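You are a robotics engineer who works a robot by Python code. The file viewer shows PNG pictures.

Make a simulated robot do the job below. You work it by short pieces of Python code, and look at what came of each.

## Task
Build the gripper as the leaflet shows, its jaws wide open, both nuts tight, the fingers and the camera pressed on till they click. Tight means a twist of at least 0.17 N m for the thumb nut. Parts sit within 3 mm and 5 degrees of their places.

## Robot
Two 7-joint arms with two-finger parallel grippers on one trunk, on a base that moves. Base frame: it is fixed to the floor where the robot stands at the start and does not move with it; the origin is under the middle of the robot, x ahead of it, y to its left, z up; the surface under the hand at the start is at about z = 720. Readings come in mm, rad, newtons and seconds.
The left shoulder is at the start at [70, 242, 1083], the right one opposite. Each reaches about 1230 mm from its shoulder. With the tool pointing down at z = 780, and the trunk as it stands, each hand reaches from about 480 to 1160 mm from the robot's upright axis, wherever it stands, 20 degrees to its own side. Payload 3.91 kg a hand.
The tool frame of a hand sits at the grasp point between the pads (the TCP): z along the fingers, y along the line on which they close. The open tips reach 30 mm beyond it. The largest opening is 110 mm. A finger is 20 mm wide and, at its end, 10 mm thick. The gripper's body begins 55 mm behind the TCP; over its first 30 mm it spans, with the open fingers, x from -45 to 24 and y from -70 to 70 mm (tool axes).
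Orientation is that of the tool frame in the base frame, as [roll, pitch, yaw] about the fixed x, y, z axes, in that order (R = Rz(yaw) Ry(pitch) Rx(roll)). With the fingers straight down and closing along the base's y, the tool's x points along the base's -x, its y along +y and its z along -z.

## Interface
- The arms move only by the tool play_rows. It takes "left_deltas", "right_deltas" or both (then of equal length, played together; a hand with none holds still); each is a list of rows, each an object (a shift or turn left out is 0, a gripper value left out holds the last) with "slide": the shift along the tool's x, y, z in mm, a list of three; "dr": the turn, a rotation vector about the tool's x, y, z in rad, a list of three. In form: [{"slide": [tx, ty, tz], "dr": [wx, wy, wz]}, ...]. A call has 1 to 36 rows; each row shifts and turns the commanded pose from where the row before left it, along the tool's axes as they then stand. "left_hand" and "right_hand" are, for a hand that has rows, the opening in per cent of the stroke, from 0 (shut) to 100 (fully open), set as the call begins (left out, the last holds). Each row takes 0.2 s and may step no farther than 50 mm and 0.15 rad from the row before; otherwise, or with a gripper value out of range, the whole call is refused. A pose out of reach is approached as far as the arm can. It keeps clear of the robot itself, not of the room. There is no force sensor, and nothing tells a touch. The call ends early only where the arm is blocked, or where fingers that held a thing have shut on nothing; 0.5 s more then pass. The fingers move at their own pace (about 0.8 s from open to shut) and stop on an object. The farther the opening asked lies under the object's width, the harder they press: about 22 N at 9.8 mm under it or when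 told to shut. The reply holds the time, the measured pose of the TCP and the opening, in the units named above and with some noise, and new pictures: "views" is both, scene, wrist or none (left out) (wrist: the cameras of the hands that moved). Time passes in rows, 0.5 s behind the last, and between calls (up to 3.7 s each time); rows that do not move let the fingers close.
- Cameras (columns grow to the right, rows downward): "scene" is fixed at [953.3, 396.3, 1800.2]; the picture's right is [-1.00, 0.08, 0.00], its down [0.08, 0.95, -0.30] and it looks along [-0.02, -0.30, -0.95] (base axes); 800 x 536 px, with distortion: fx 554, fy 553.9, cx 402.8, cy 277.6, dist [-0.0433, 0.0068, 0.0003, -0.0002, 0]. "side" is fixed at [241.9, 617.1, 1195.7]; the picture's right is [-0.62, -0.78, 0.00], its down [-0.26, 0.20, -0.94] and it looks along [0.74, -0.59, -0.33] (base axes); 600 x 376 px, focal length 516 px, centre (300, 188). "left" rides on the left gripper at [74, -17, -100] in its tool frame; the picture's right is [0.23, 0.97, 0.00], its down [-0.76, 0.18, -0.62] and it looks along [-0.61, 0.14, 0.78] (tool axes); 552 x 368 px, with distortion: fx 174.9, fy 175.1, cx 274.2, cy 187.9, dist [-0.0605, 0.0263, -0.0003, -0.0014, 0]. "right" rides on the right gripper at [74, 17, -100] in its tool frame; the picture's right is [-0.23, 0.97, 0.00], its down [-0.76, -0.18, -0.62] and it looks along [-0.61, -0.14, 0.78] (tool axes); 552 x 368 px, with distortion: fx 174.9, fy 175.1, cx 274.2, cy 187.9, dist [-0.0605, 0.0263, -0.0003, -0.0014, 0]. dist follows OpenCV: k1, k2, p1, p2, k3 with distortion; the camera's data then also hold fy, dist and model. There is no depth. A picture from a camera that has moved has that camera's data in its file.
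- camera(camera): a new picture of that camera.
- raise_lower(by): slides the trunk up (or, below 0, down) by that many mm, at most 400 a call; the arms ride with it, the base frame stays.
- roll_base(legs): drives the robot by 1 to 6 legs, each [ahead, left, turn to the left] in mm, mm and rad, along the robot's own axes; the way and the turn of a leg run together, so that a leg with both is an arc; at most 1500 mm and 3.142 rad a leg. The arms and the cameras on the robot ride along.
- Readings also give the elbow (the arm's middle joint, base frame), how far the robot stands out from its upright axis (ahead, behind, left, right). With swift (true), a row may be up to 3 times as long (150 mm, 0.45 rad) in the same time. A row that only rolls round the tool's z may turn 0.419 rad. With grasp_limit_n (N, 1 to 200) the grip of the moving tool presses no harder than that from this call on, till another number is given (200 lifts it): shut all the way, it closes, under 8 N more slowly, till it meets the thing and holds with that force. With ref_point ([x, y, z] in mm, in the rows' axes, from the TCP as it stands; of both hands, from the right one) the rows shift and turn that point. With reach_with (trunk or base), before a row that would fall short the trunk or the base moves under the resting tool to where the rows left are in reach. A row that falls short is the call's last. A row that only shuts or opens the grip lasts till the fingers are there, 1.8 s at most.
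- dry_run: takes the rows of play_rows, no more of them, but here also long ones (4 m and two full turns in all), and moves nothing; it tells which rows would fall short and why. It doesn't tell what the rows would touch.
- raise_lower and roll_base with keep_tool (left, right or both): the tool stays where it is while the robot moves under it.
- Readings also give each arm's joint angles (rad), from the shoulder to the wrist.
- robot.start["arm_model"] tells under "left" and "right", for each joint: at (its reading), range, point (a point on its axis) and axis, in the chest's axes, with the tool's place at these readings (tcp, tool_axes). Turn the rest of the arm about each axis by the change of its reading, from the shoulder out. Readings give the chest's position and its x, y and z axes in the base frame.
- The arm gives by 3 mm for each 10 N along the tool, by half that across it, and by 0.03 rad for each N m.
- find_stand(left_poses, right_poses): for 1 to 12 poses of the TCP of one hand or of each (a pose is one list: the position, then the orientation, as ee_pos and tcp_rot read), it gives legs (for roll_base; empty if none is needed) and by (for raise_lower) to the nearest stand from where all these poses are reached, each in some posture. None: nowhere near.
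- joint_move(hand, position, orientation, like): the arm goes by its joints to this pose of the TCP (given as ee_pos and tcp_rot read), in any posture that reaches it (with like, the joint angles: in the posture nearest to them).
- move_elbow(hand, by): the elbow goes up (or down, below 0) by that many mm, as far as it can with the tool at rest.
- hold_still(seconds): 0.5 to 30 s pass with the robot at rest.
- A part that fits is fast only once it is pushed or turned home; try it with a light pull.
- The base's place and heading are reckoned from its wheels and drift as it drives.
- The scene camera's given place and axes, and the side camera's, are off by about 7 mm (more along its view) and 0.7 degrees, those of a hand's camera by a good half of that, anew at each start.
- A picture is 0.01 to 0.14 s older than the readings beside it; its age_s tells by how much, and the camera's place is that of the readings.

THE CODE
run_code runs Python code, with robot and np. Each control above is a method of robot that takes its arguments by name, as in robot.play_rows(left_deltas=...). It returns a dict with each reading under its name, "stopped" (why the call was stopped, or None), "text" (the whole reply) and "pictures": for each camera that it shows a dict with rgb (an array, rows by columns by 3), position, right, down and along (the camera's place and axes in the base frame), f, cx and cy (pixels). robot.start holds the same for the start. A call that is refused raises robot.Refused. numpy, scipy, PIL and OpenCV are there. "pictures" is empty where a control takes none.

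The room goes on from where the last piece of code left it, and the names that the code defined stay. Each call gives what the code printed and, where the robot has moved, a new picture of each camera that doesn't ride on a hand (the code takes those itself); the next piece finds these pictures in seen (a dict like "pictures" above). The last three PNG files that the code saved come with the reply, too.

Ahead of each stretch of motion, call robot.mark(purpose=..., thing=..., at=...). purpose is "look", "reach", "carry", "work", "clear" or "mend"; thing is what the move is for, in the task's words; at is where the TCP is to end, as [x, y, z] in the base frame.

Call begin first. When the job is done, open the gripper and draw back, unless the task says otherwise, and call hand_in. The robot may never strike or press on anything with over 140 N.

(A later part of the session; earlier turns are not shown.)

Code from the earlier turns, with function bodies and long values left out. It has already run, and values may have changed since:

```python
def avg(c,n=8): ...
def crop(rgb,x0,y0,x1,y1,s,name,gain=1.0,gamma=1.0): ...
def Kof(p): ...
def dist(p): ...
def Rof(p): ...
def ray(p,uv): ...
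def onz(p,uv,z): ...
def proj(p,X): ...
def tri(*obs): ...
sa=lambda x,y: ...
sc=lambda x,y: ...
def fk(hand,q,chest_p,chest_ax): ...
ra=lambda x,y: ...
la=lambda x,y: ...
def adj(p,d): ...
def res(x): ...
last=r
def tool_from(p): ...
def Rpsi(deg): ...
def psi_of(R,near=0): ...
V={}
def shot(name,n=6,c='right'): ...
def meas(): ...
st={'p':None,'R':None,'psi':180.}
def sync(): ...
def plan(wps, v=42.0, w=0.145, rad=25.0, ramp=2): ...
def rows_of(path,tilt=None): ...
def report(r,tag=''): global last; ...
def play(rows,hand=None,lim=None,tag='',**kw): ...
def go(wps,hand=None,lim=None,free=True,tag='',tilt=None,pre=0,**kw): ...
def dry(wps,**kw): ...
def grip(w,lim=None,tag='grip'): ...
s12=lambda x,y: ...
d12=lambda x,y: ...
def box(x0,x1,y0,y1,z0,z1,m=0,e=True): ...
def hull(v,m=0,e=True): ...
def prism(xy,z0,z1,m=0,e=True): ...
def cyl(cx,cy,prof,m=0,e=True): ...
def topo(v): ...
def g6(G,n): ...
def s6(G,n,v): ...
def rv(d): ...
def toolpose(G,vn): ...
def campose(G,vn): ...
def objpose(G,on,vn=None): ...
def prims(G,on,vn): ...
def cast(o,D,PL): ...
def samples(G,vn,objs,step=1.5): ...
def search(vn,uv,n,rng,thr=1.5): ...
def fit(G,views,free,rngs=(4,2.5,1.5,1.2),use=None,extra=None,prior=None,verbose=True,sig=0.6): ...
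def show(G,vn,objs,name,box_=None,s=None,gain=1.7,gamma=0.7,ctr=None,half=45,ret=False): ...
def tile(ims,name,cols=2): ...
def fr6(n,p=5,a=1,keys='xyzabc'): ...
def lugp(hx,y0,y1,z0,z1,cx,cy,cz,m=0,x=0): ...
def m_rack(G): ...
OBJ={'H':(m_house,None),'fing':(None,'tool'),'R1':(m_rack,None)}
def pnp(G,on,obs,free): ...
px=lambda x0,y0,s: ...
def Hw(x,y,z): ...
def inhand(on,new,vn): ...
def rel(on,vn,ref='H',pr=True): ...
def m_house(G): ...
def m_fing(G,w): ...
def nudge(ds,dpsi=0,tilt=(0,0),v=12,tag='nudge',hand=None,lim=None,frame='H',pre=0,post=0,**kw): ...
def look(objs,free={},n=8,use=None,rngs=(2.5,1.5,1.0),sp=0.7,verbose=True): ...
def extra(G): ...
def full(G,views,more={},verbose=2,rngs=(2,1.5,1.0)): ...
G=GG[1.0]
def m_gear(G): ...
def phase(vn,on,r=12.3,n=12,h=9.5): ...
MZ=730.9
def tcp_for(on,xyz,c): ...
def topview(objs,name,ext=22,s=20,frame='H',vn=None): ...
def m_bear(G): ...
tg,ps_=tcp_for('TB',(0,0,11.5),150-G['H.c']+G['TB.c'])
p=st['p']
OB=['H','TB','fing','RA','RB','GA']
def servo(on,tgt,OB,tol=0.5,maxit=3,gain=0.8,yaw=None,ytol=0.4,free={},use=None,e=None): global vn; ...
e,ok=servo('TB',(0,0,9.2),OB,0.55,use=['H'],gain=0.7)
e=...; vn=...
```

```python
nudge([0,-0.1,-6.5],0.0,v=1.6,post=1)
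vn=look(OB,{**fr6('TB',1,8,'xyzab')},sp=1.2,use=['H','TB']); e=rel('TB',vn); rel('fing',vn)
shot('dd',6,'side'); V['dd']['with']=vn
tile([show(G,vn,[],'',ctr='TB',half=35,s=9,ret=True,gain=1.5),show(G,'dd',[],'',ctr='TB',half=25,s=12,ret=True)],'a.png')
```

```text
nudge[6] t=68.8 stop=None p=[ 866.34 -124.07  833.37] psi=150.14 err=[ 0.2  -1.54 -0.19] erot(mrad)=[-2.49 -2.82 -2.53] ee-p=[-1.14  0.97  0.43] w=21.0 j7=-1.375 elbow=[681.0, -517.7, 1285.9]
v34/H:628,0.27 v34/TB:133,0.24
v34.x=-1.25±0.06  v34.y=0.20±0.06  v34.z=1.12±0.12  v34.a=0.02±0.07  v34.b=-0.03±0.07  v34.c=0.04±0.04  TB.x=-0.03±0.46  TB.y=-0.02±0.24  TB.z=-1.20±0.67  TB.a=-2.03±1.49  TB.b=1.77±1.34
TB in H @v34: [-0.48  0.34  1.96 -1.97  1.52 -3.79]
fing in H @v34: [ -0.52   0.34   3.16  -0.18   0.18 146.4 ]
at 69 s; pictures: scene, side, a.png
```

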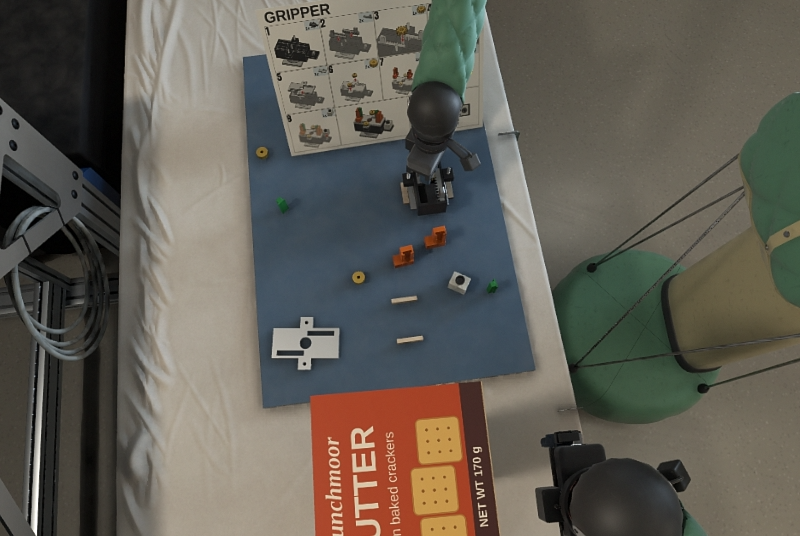

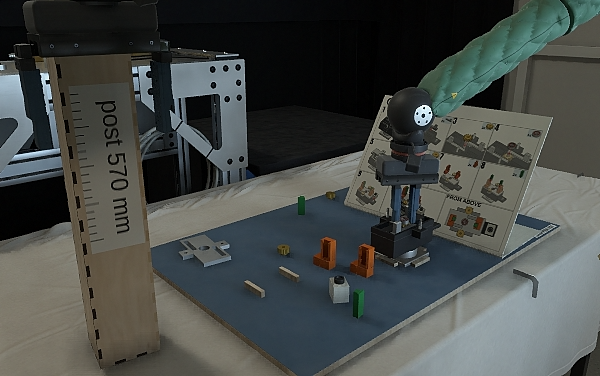

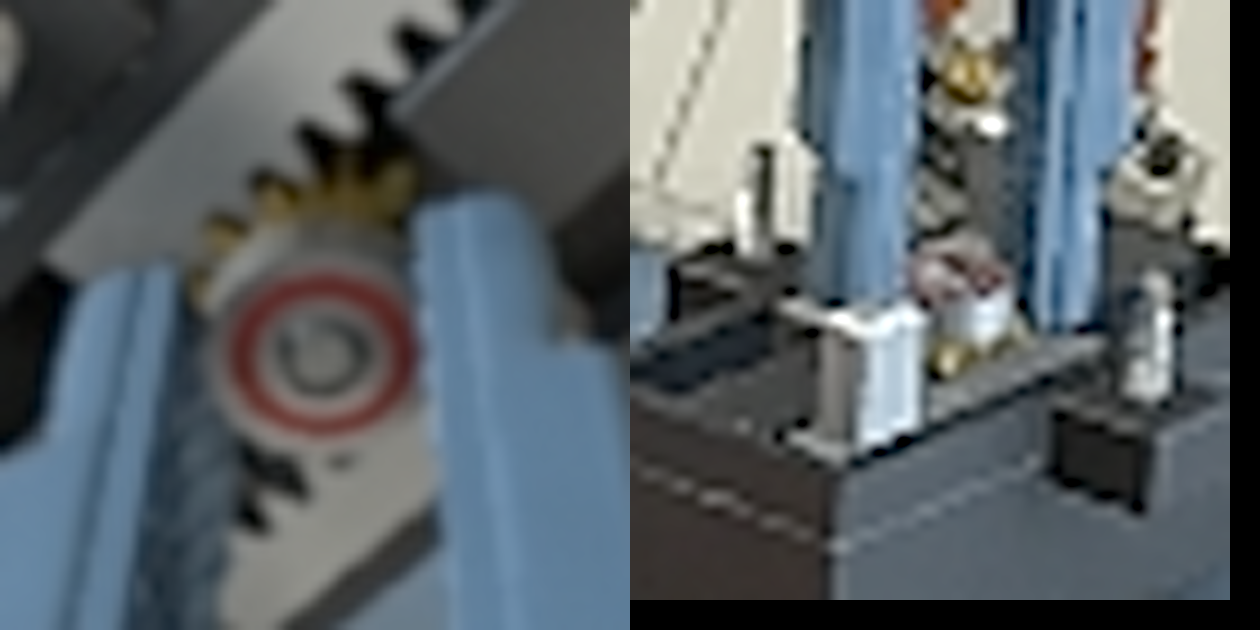

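```python
nudge([0.2,-0.1,-2.4],0.0,v=1.6)
def m_cover(G):
    g=lambda k:G['c.'+k]; W,L,h,a,b,s0,s1=g('W'),g('L'),g('h'),g('xa'),g('xb'),g('s0'),g('s1')
    P_=[box(-a,a,-L,L,0,h),cyl(0,0,[(g('R'),h-1),(g('R'),h+.02)],1)]
    for s in(1,-1):
        P_+=[box(s*b,s*W,-L,L,0,h),box(-s*a,-s*b,s*s1,s*L,0,h),box(-s*a,-s*b,s*s0,-s*L,0,h),box(s*W,s*g('ex'),-g('ey'),g('ey'),0,h),cyl(s*g('hx'),0,[(g('r'),h-1),(g('r'),h+.02)],1)]
    return P_
G.update({'c.'+k:v for k,v in dict(W=29,L=63.5,h=8,xa=13.5,xb=24.5,s0=2,s1=52.5,R=11.6,ex=51,ey=12,hx=40,r=3.6).items()})
OBJ['CO']=(m_cover,None); s6(G,'CO',[1125.4,182.5,MZ,0,0,85.9])
CD={'c.'+k:1 for k in 'W L h xa xb s0 s1 R ex ey r'.split()}
fit(G,{'s0':['CO'],'d0':['CO'],'v9':['CO','fing'],'v10':['CO','fing']},{**fr6('CO',3,2,'xyc'),**CD,**fr6('v9',1.5,.07),**fr6('v10',1.5,.07)},use=['CO'],rngs=(3,2,1.5,1))
tile([show(G,v,['CO','fing'] if v[0]=='v' else ['CO'],'',ctr='CO',half=45,s=8,ret=True,gain=1.1) for v in('s0','v9')],'a.png')
```

```text
nudge[3] t=69.7 stop=None p=[ 866.39 -123.05  833.08] psi=150.10 err=[ 0.05 -0.44  1.93] erot(mrad)=[-3.83 -2.   -1.72] ee-p=[-1.29  0.25 -1.18] w=21.0 j7=-1.374 elbow=[683.5, -514.9, 1287.3]
s0/CO:381,0.35 d0/CO:236,0.23 v9/CO:274,0.21 v10/CO:197,0.17
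CO.x=1125.85±0.12  CO.y=180.98±0.08  CO.c=85.85±0.09  c.W=29.11±0.08  c.L=63.50±0.14  c.h=7.63±0.11  c.xa=14.31±0.11  c.xb=24.25±0.12  c.s0=2.16±0.27  c.s1=53.76±0.29  c.R=11.16±0.11  c.ex=51.10±0.14  c.ey=12.23±0.11  c.r=2.99±0.10  v9.x=0.85±0.38  v9.y=-3.05±0.18  v9.z=-0.57±0.45  v9.a=0.02±0.07  v9.b=-0.01±0.07  v9.c=0.00±0.06  v10.x=0.91±0.37  v10.y=-2.35±0.16  v10.z=-1.14±0.40  v10.a=-0.01±0.07  v10.b=0.01±0.07  v10.c=-0.03±0.07
at 70 s; pictures: scene, side, a.png
```

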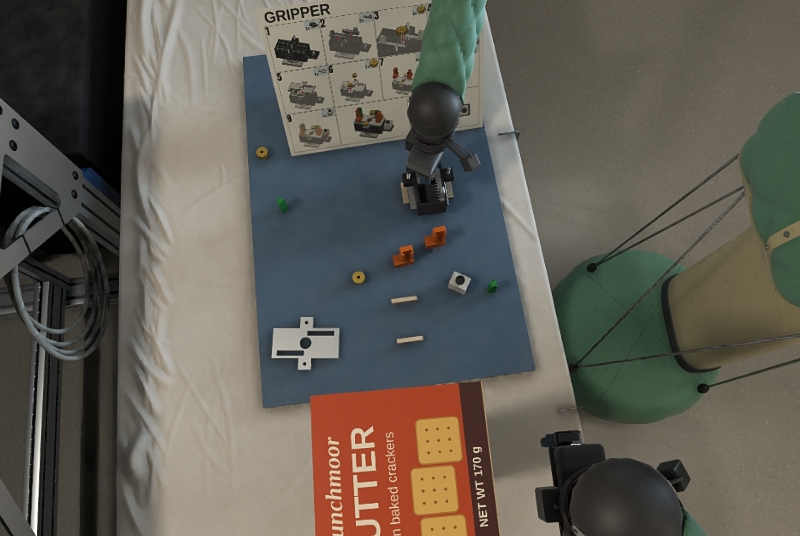

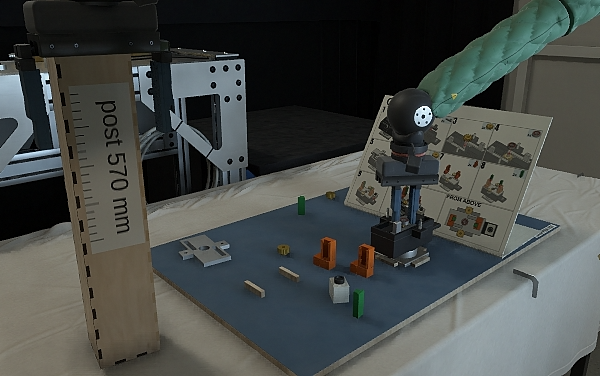

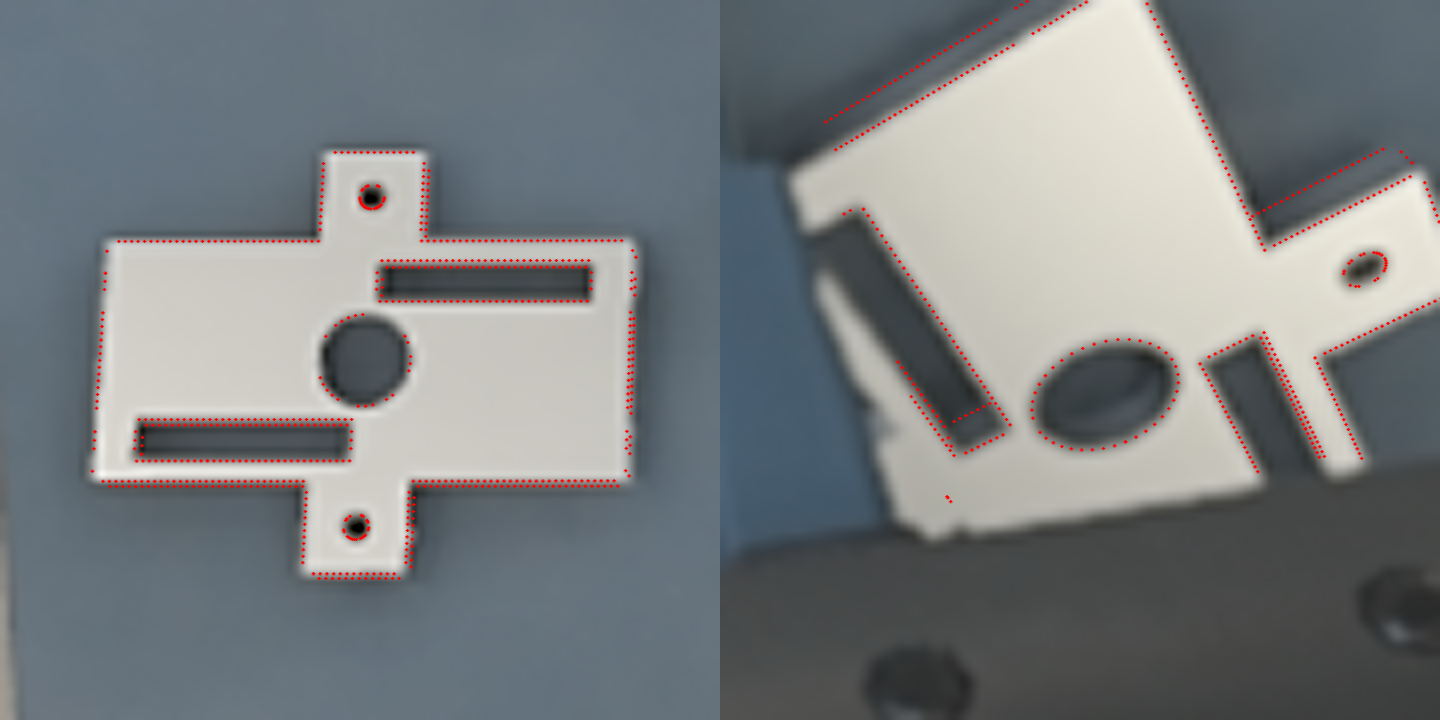

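```python
OBJ['BA']=(m_bear,'H'); s6(G,'BA',[0,0,-0.8,0,0,0])
st['p']=st['p']+[-0.5,-1.0,0.8]
robot.mark(purpose="clear",thing="bearing",at=[866,-124,880])
grip(34,tag='open')
vn=look(['H','BA','fing','RA','RB','GA'],{'BA.z':2},sp=1.2,use=['H','BA'])
robot.mark(purpose="reach",thing="cover",at=[1126,182,762.5])
p=st['p']
go([((p[0],p[1],890),st['psi']),((1125.8,182,850),175.85),((1125.8,182,780),175.85)],hand=110,tag='toCover',free=False,ramp=3)
vn=look(['CO','fing'],fr6('CO',3,2,'xyc'),sp=0.7,rngs=(4,2.5,1.5,1)); rel('fing',vn,'CO'); vC0=vn
show(G,vn,['CO','fing'],'a.png',(180,70,400,225),5,gain=1.1)
```

```text
open t=70.5 stop=None p=[ 866.35 -123.02  832.95] psi=150.12 err=[0.5  0.59 0.99] erot(mrad)=[-1.82 -2.38 -2.16] ee-p=[-1.25  0.32 -1.15] w=33.9 j7=-1.374 elbow=[681.9, -516.1, 1286.3]
v35/H:630,0.29 v35/BA:124,0.26
v35.x=-1.32±0.05  v35.y=-0.76±0.06  v35.z=-0.40±0.12  v35.a=-0.02±0.07  v35.b=-0.04±0.06  v35.c=0.07±0.04  BA.z=-1.02±0.16
toCover[16] t=74.7 stop=None p=[1127.19  182.64  780.55] psi=175.85 err=[1.39 0.64 0.55] erot(mrad)=[-3.5  -0.11  0.01] ee-p=[-1.89  0.56 -0.05] w=109.6 j7=-2.112 elbow=[829.0, -168.1, 1190.9]
v36/CO:709,0.21 v36/fing:186,0.22
v36.x=0.03±0.68  v36.y=-0.10±0.68  v36.z=-0.77±0.10  v36.a=0.02±0.07  v36.b=0.08±0.07  v36.c=0.00±0.08  CO.x=1125.37±0.68  CO.y=182.75±0.68  CO.c=85.78±0.09
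fing in CO @v36: [ 0.04 -1.82 18.88 -0.22 -0.08 90.07]
a.png v36 origin 180 70 scale 5
at 75 s; pictures: scene, side, a.png
```

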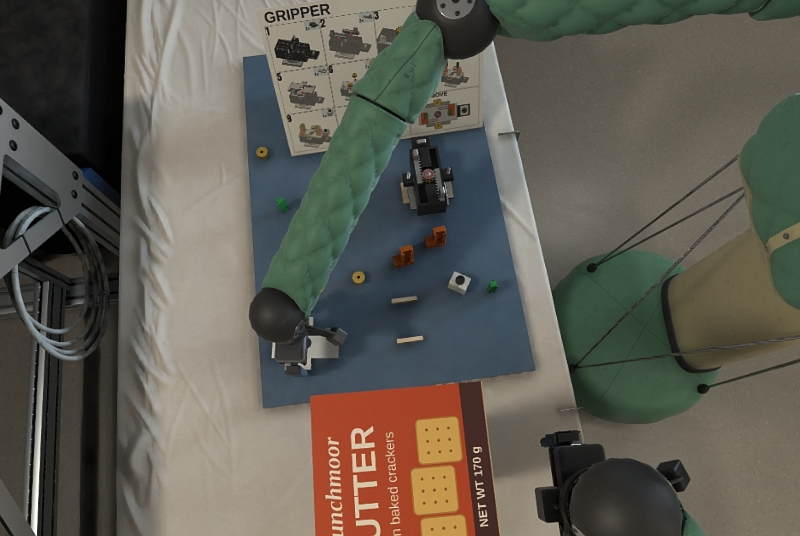

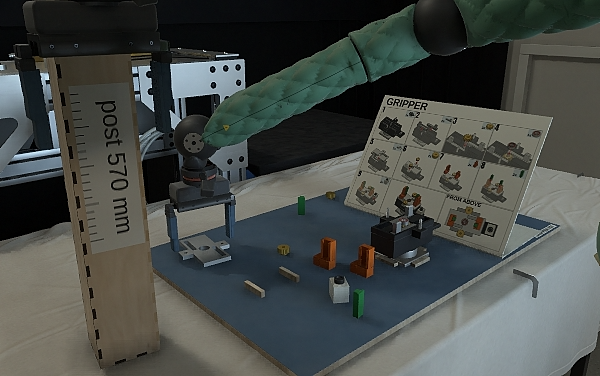

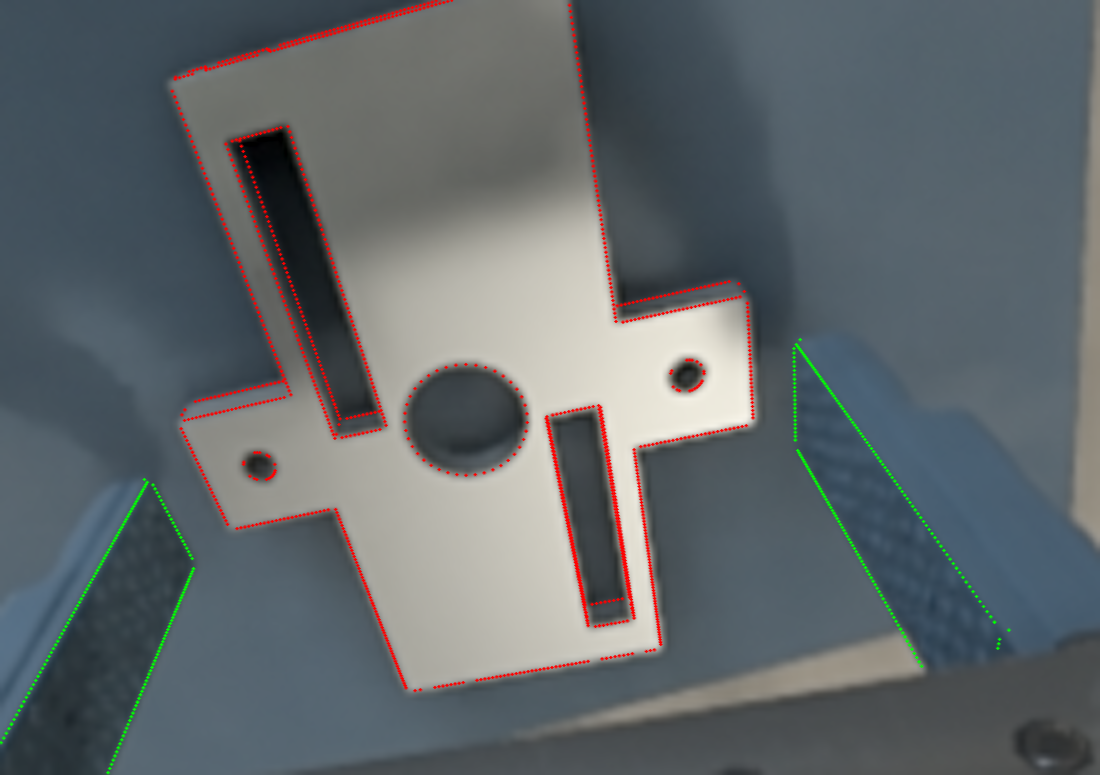

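```python
nudge([[0,1.6,-3],[0,1.6,-17.2]],0,v=9,frame='CO',post=1,tilt=(0.05,-0.1))
vn=look(['CO','fing'],sp=1.2,verbose=False); e=rel('fing',vn,'CO'); vC1=vn
assert 0<e[2]<3.5
inhand('CO','TC',vn); G['TC.y']=-0.2; G['TC.c']=-90
grip(0); assert 98<last['right_gripper_width']<104
tg,ps_=tcp_for('TC',(0,0,27),0); print(tg,ps_)
robot.mark(purpose="carry",thing="cover",at=[float(x) for x in tg-[0,0,27]])
p=st['p']
go([((p[0],p[1],850),st['psi']),((1020,60,885),140),((tg[0],tg[1],885),ps_),(tg,ps_)],tag='over',free=False,ramp=3,v=36)
OB=['H','TC','fing','RA','RB']
vn=look(OB,{**fr6('TC',1,1.5)},rngs=(3,2,1.5,1),sp=1.2,use=['H','TC']); rel('TC',vn)
shot('dd',8,'side'); V['dd']['with']=vn
show(G,vn,OB,'a.png',(180,50,400,225),6,gain=1.5); show(G,'dd',[],'b.png',ctr='TC',half=42,s=10)
```

```text
nudge[3] t=76.4 stop=None p=[1123.81  182.3   764.32] psi=175.85 err=[-0.42  0.23  1.52] erot(mrad)=[-0.27 -0.26 -0.01] ee-p=[-0.81  0.6  -1.02] w=109.6 j7=-2.117 elbow=[824.8, -168.6, 1179.7]
fing in CO @v37: [-1.6   0.48  2.24 -0.13 -0.09 90.05]
TC [ -0.49  -1.6   -2.24  -0.09   0.13 -90.05]
grip t=77.4 stop=None p=[1123.94  182.63  764.49] psi=175.87 err=[-0.29  0.56  1.69] erot(mrad)=[-0.18  1.52 -0.37] ee-p=[-0.84  0.47 -0.99] w=102.0 j7=-2.119 elbow=[824.8, -168.6, 1179.7]
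[ 865.52 -123.66  860.57] 93.78609318296718
over[17] t=81.4 stop=None p=[ 867.98 -124.51  860.26] psi=93.77 err=[ 2.46 -0.85 -0.31] erot(mrad)=[-1.83  1.51  0.22] ee-p=[-0.58  0.31  1.34] w=102.0 j7=-0.403 elbow=[675.9, -523.0, 1300.5]
v38/H:216,0.31 v38/TC:731,0.30
v38.x=0.01±0.12  v38.y=0.61±0.11  v38.z=0.88±0.28  v38.a=-0.06±0.07  v38.b=-0.00±0.08  v38.c=0.00±0.07  TC.x=-0.45±0.05  TC.y=-0.03±0.03  TC.z=-2.52±0.10  TC.a=-0.71±0.18  TC.b=0.39±0.17  TC.c=-90.03±0.05
TC in H @v38: [ 2.34 -0.35 27.28 -0.68  0.28 -0.04]
a.png v38 origin 180 50 scale 6
b.png dd origin 360 167 scale 10
at 81 s; pictures: scene, side, a.png, b.png
```

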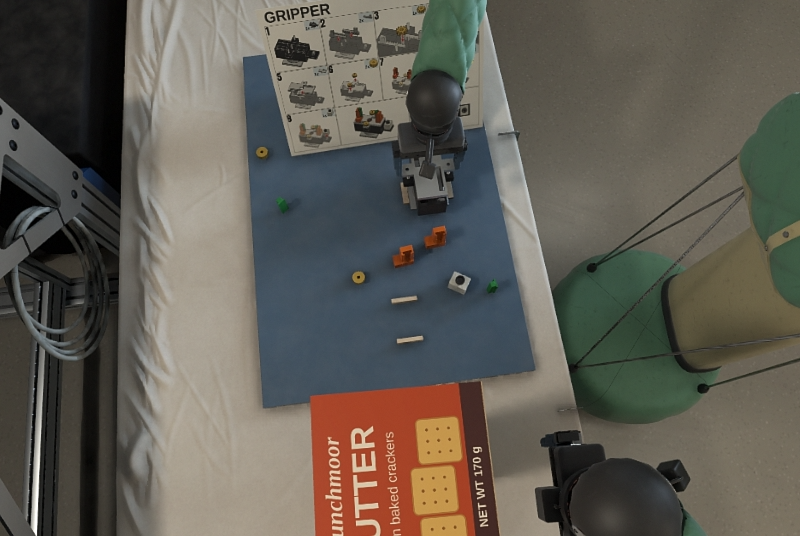

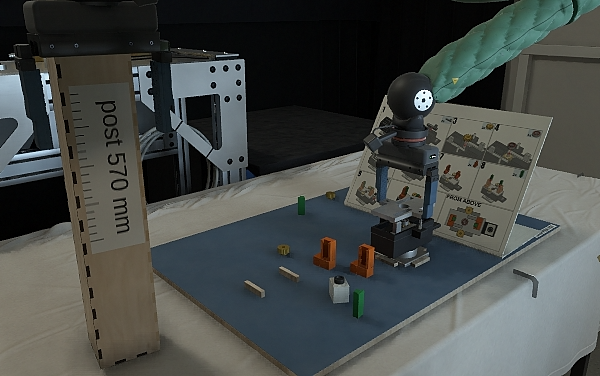

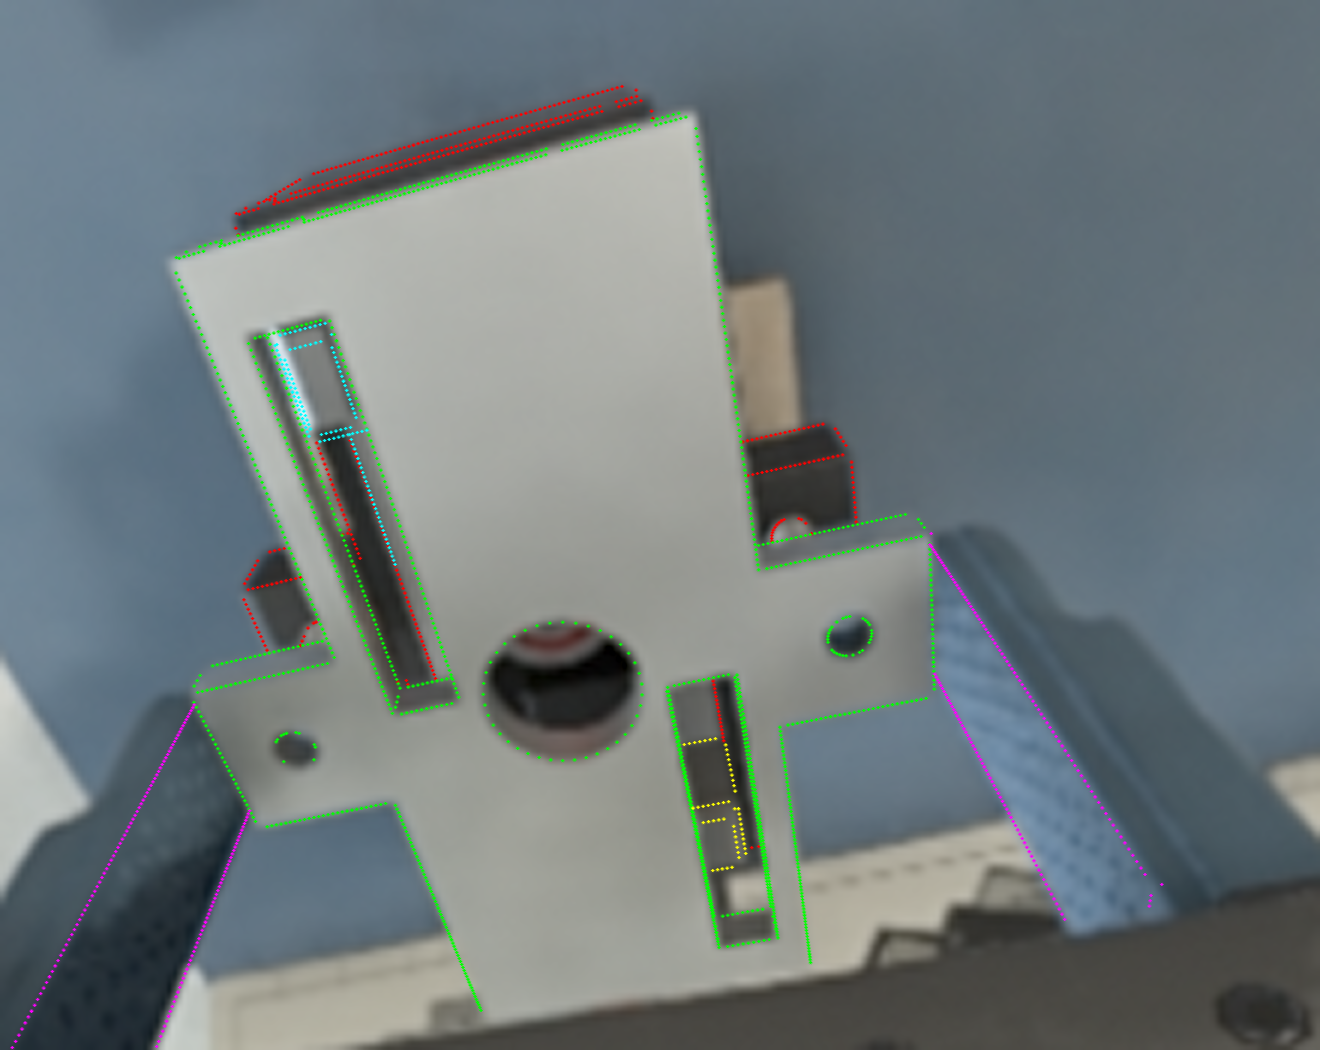

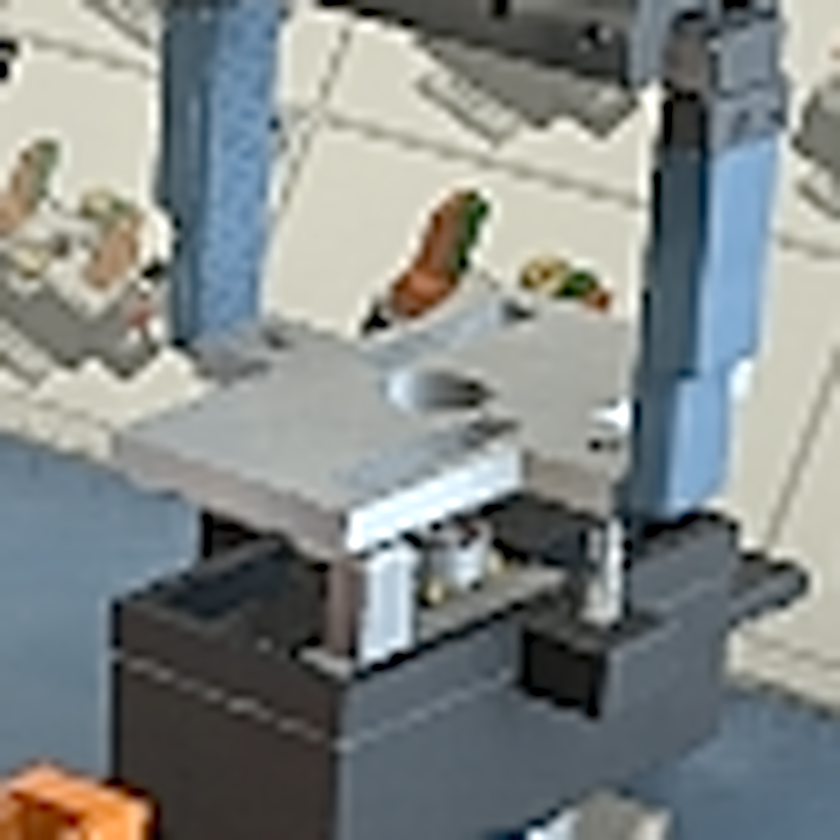

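```python
e,ok=servo('TC',(0,0,23.2),OB,0.65,maxit=2,use=['H','RA','RB'],gain=0.7,yaw=0)
if ok:
    d=-e[:2]*0.6
    nudge([[*d,-0.7],[*d,12-e[2]]],0.0,v=2.5,post=1)
    vn=look(OB,{**fr6('TC',1,3)},sp=1.5,rngs=(4,2.5,1.5,1)); e=rel('TC',vn); rel('fing',vn)
shot('dd',6,'side'); V['dd']['with']=vn
tile([show(G,vn,OB,'',(180,50,400,225),4,gain=1.5,ret=True),show(G,'dd',[],'',ctr='TC',half=42,s=8,ret=True)],'a.png')
```

```text
nudge[3] t=83.4 stop=None p=[ 865.33 -123.02  857.31] psi=93.76 err=[1.46 0.51 0.  ] erot(mrad)=[-0.55  2.51  0.99] ee-p=[-0.63  1.32  0.69] w=102.0 j7=-0.396 elbow=[677.1, -520.3, 1302.7]
TC in H @v39: [-0.76  0.4  23.99 -0.55  0.35 -0.04]
nudge[1] t=84.0 stop=None p=[ 864.35 -123.04  856.72] psi=93.73 err=[-0.06  0.73  0.05] erot(mrad)=[-3.25  3.04  2.01] ee-p=[ 1.15 -0.26 -0.62] w=102.0 j7=-0.396 elbow=[677.8, -521.5, 1297.6]
TC in H @v40: [-0.78  1.5  23.66 -0.54  0.19 -0.1 ]
at 84 s; pictures: scene, side, a.png
```

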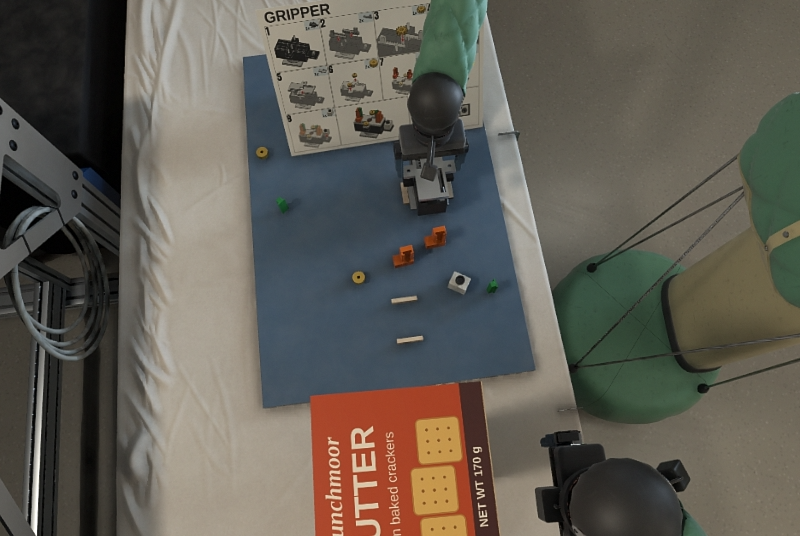

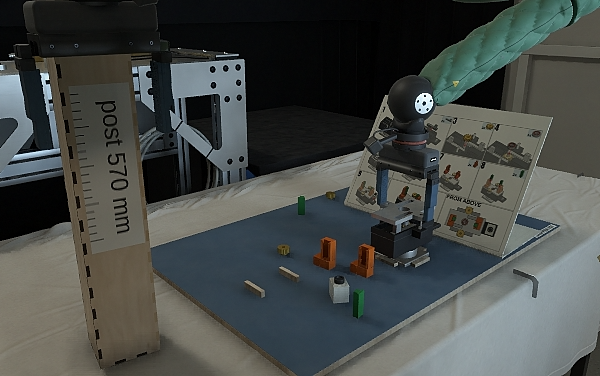

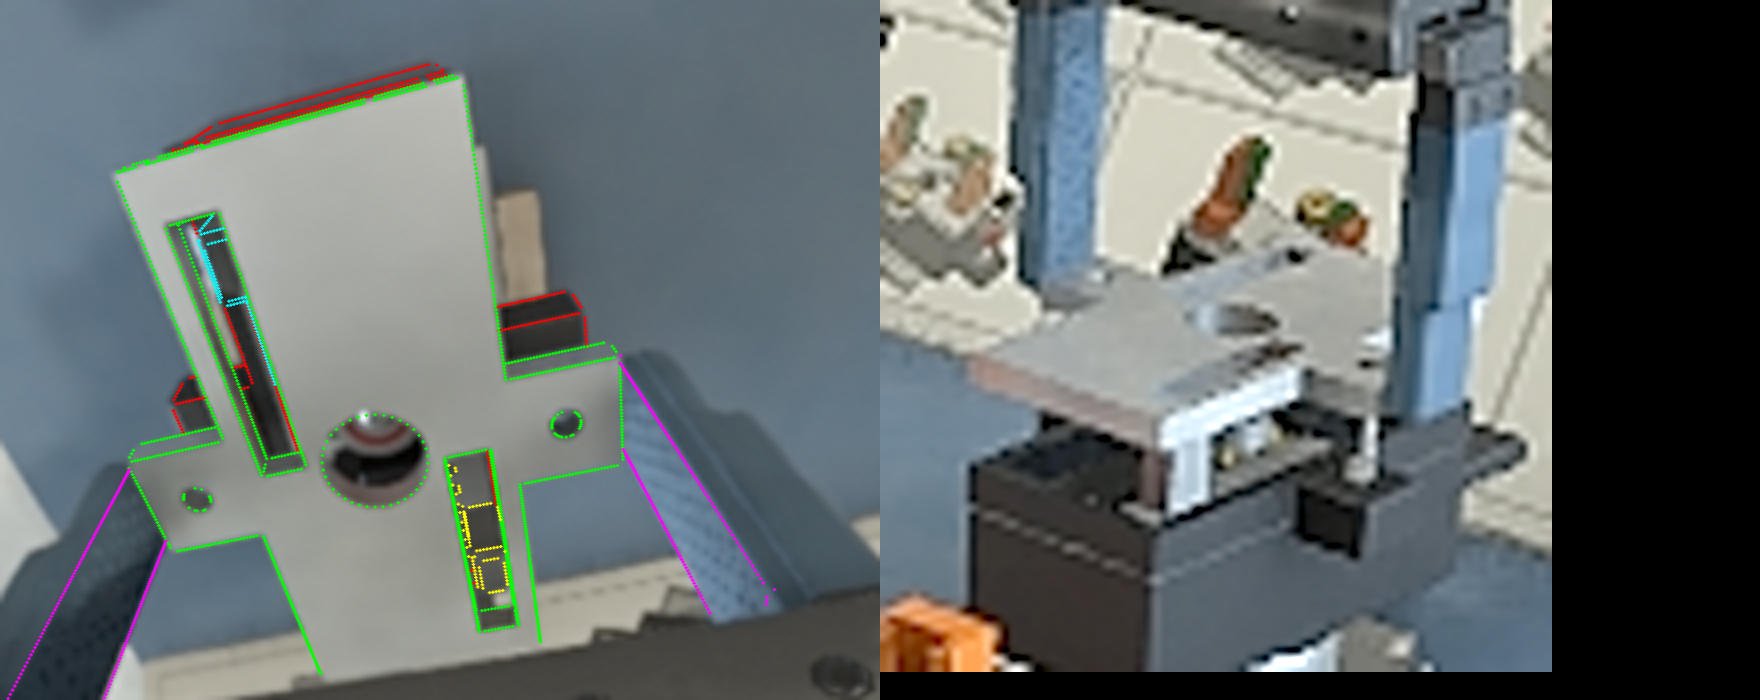

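```python
nudge([[0.6,-1.1,-0.7],[0.6,-1.1,-7]],0.0,v=1.3,post=1)
vn=look(OB,{**fr6('TC',1,3)},sp=1.5,rngs=(4,2.5,1.5,1)); e=rel('TC',vn); rel('fing',vn)
shot('dd',6,'side'); V['dd']['with']=vn
tile([show(G,vn,OB,'',(180,50,400,225),4,gain=1.5,ret=True),show(G,'dd',[],'',ctr='TC',half=42,s=8,ret=True)],'a.png')
```

```text
nudge[7] t=85.7 stop=None p=[ 865.71 -124.83  848.92] psi=93.72 err=[ 0.62 -0.   -0.75] erot(mrad)=[-1.14  6.24  2.2 ] ee-p=[0.89 1.13 0.58] w=102.0 j7=-0.398 elbow=[679.7, -524.1, 1298.5]
v41/H:220,0.39 v41/TC:725,0.29 v41/fing:134,0.35 v41/RA:50,0.46 v41/RB:28,0.38
v41.x=-0.58±0.10  v41.y=0.08±0.08  v41.z=0.07±0.22  v41.a=-0.06±0.07  v41.b=-0.02±0.08  v41.c=0.00±0.06  TC.x=-0.39±0.05  TC.y=-0.04±0.03  TC.z=-2.52±0.10  TC.a=-0.77±0.18  TC.b=0.40±0.16  TC.c=-90.01±0.05
TC in H @v41: [-0.58 -0.8  15.14 -0.48  0.31 -0.08]
fing in H @v41: [-0.62 -0.42 17.66 -0.08 -0.29 89.93]
at 86 s; pictures: scene, side, a.png
```

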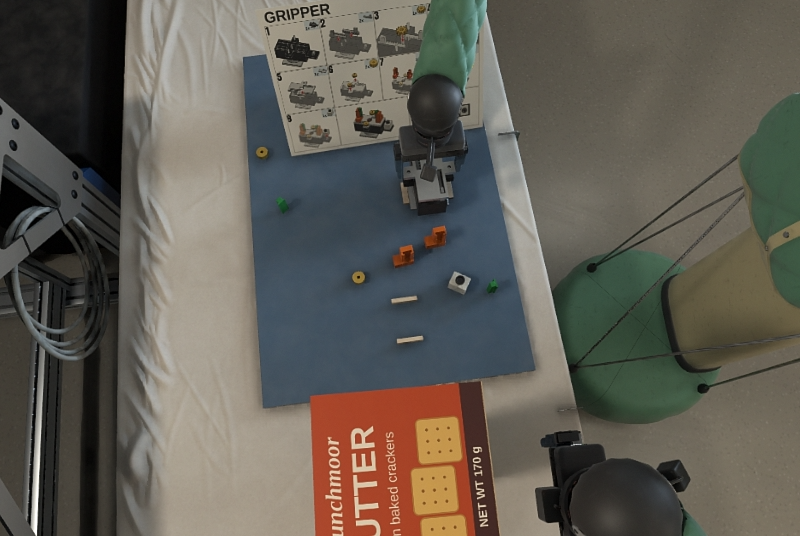

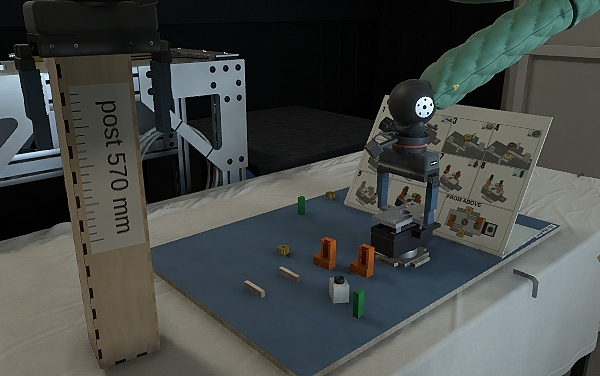

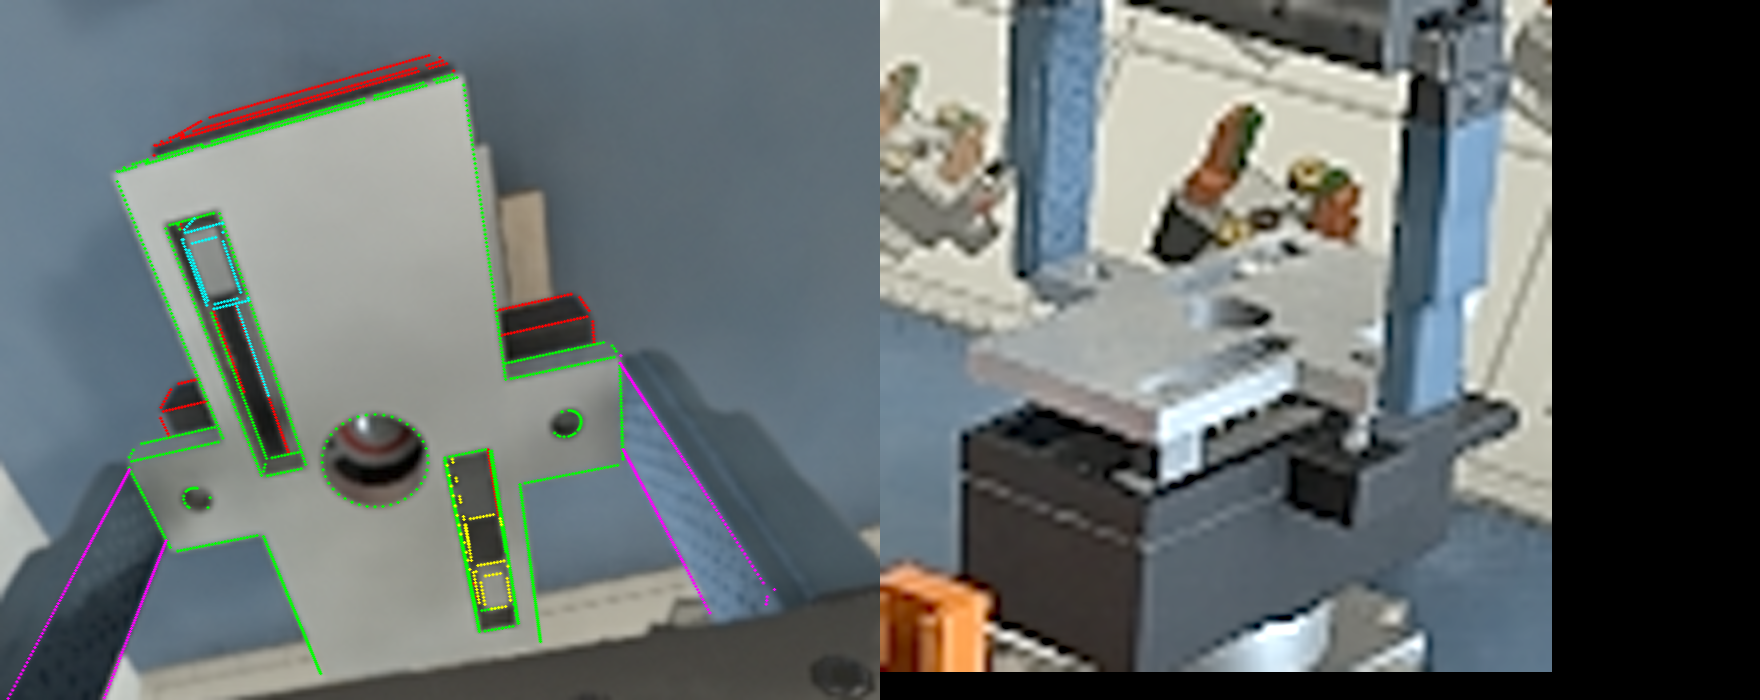

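```python
nudge([[0.35,0.55,-1.5],[0.35,0.55,-16.3]],0.0,v=2.6,post=1)
vn=look(OB,{**fr6('TC',1,3)},sp=1.5,rngs=(4,2.5,1.5,1)); e=rel('TC',vn); rel('fing',vn)
shot('dd',6,'side'); V['dd']['with']=vn
tile([show(G,vn,OB,'',(180,50,400,225),4,gain=1.5,ret=True),show(G,'dd',[],'',ctr='TC',half=42,s=8,ret=True)],'a.png')
```

```text
nudge[8] t=87.6 stop=None p=[ 865.47 -124.91  839.28] psi=93.80 err=[ 0.07 -0.65  5.91] erot(mrad)=[2.61 0.91 0.82] ee-p=[1.43 2.21 0.62] w=102.1 j7=-0.403 elbow=[684.7, -518.9, 1288.6]
v42/H:258,0.44 v42/TC:662,0.32 v42/fing:134,0.32 v42/RA:67,0.33 v42/RB:53,0.47
v42.x=0.88±0.08  v42.y=0.47±0.08  v42.z=1.23±0.20  v42.a=-0.00±0.06  v42.b=0.01±0.07  v42.c=-0.06±0.05  TC.x=-0.33±0.06  TC.y=-0.06±0.03  TC.z=-2.36±0.11  TC.a=-0.33±0.23  TC.b=0.18±0.18  TC.c=-89.97±0.05
TC in H @v42: [ 0.55 -0.65  6.82 -0.28  0.34 -0.02]
fing in H @v42: [ 0.5  -0.32  9.18  0.16 -0.05 89.95]
at 88 s; pictures: scene, side, a.png
```

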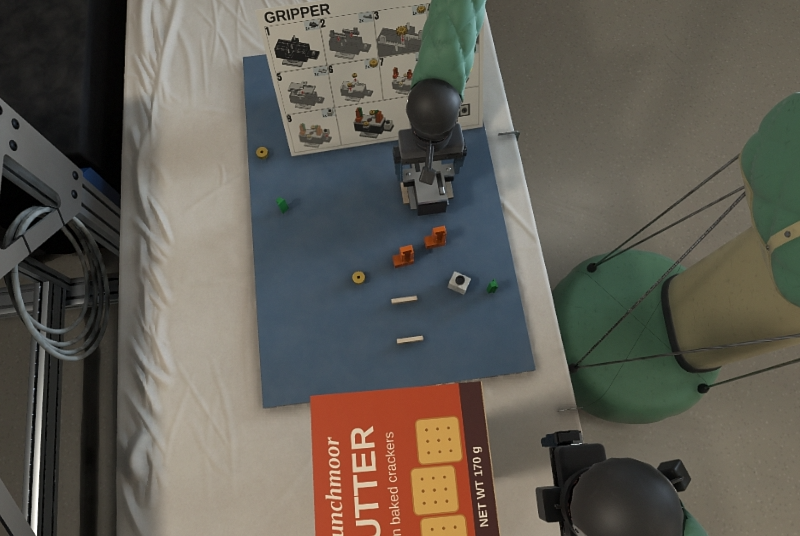

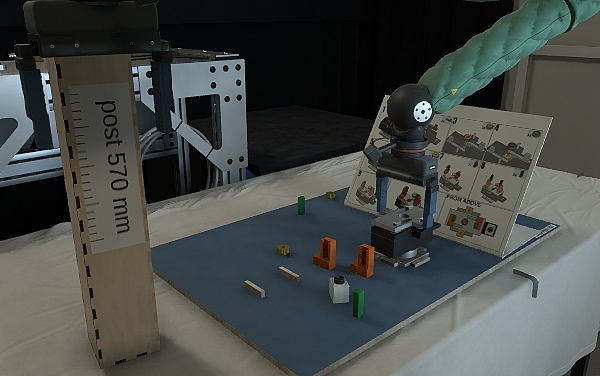

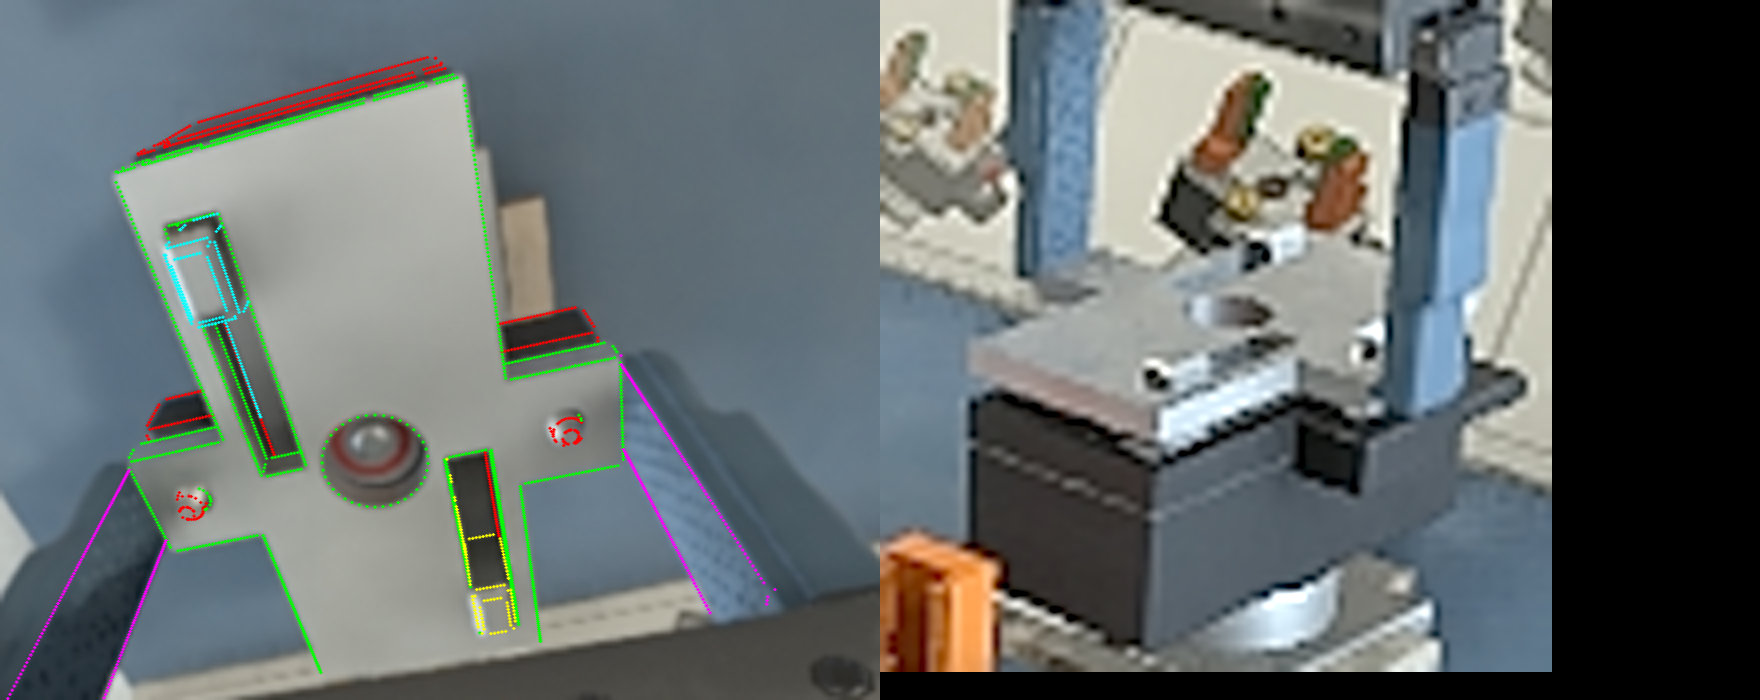

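```python
robot.mark(purpose="work",thing="cover (centre it over the bearing and seat it)",at=[float(x) for x in Hw(0,0.4,32.4)])
nudge([[0,0,5.0],[-1.1,1.2,5.0]],0.0,v=1.5,post=2,rad=0.5)
OB=['H','TC','fing','RA','RB']
vn=look(OB,{**fr6('TC',1,3)},sp=1.5,rngs=(4,2.5,1.5,1),verbose=False); e=rel('TC',vn); rel('fing',vn)
```

```text
nudge[6] t=89.3 stop=None p=[ 866.25 -123.92  838.87] psi=93.64 err=[ 2.02 -0.78  0.51] erot(mrad)=[-2.18  1.19  3.51] ee-p=[-0.45  1.52 -0.07] w=102.0 j7=-0.389 elbow=[682.5, -516.2, 1288.6]
TC in H @v43: [-0.16  0.78  4.55  0.7   0.35 -0.16]
fing in H @v43: [-0.21  1.02  6.86 -0.08  0.   89.87]
at 89 s; pictures: scene, side
```

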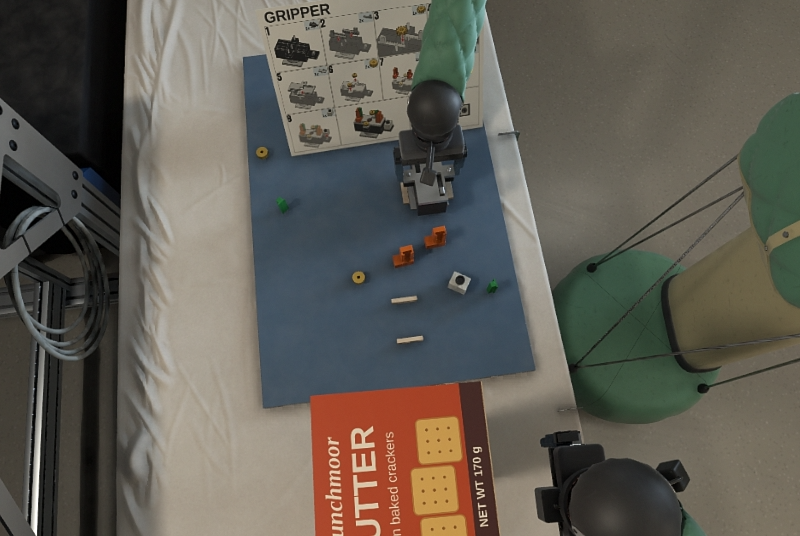

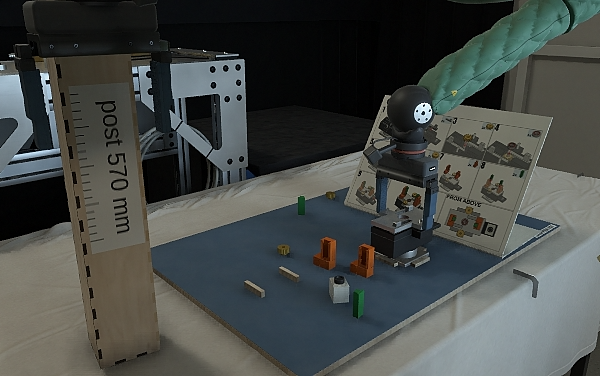

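```python
nudge([0.2,-0.5,-6.0],0.0,v=2,post=1)
vn=look(OB,{**fr6('TC',1,3)},sp=1.5,rngs=(4,2.5,1.5,1),verbose=False); e=rel('TC',vn); rel('fing',vn)
shot('dd',6,'side'); V['dd']['with']=vn
tile([show(G,vn,OB,'',(180,50,400,225),4,gain=1.5,ret=True),show(G,'dd',[],'',ctr='TC',half=42,s=8,ret=True)],'a.png')
def m_nut(G):
    h=G['n.h']; return [cyl(0,0,[(G['n.r'],0),(G['n.r'],h)]),cyl(0,0,[(G['n.rb'],h-1),(G['n.rb'],h+.03)],1)]
G.update({'n.r':13,'n.h':14,'n.rb':3}); OBJ['N1']=(m_nut,None); OBJ['N2']=(m_nut,None)
s6(G,'N1',[1016.9,58.7,MZ,0,0,0]); s6(G,'N2',[1208.6,-237,MZ,0,0,0])
fit(G,{'s0':['N1','N2'],'d0':['N1','N2'],'v9':['N1','fing'],'v10':['N1','fing'],'v1':['N1']},{**fr6('N1',3,1,'xy'),**fr6('N2',3,1,'xy'),'n.r':1,'n.h':2,'n.rb':1},use=['N1','N2'],rngs=(3,2,1.5,1))
tile([show(G,v,['N1'],'',ctr='N1',half=20,s=10,ret=True,gain=1.3) for v in('d0','v9','v10','v1')],'b.png',4)
```

```text
nudge[5] t=90.6 stop=None p=[ 865.35 -124.69  835.75] psi=93.82 err=[ 0.89 -1.06  3.39] erot(mrad)=[-3.75 -0.23  0.38] ee-p=[-0.75  1.29 -1.95] w=102.0 j7=-0.387 elbow=[684.1, -515.7, 1290.5]
TC in H @v44: [-0.66 -0.09  1.41 -0.5   0.25  0.03]
fing in H @v44: [-0.69  0.32  3.74 -0.22  0.09 90.07]
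s0/N1:28,0.19 s0/N2:49,0.27 d0/N1:35,0.40 d0/N2:39,0.29 v9/N1:43,0.22 v10/N1:51,0.30 v1/N1:49,0.41
N1.x=1017.53±0.14  N1.y=59.24±0.14  N2.x=1208.61±0.26  N2.y=-236.53±0.31  n.r=11.95±0.09  n.h=15.25±0.15  n.rb=2.78±0.15
at 91 s; pictures: scene, side, a.png, b.png
```

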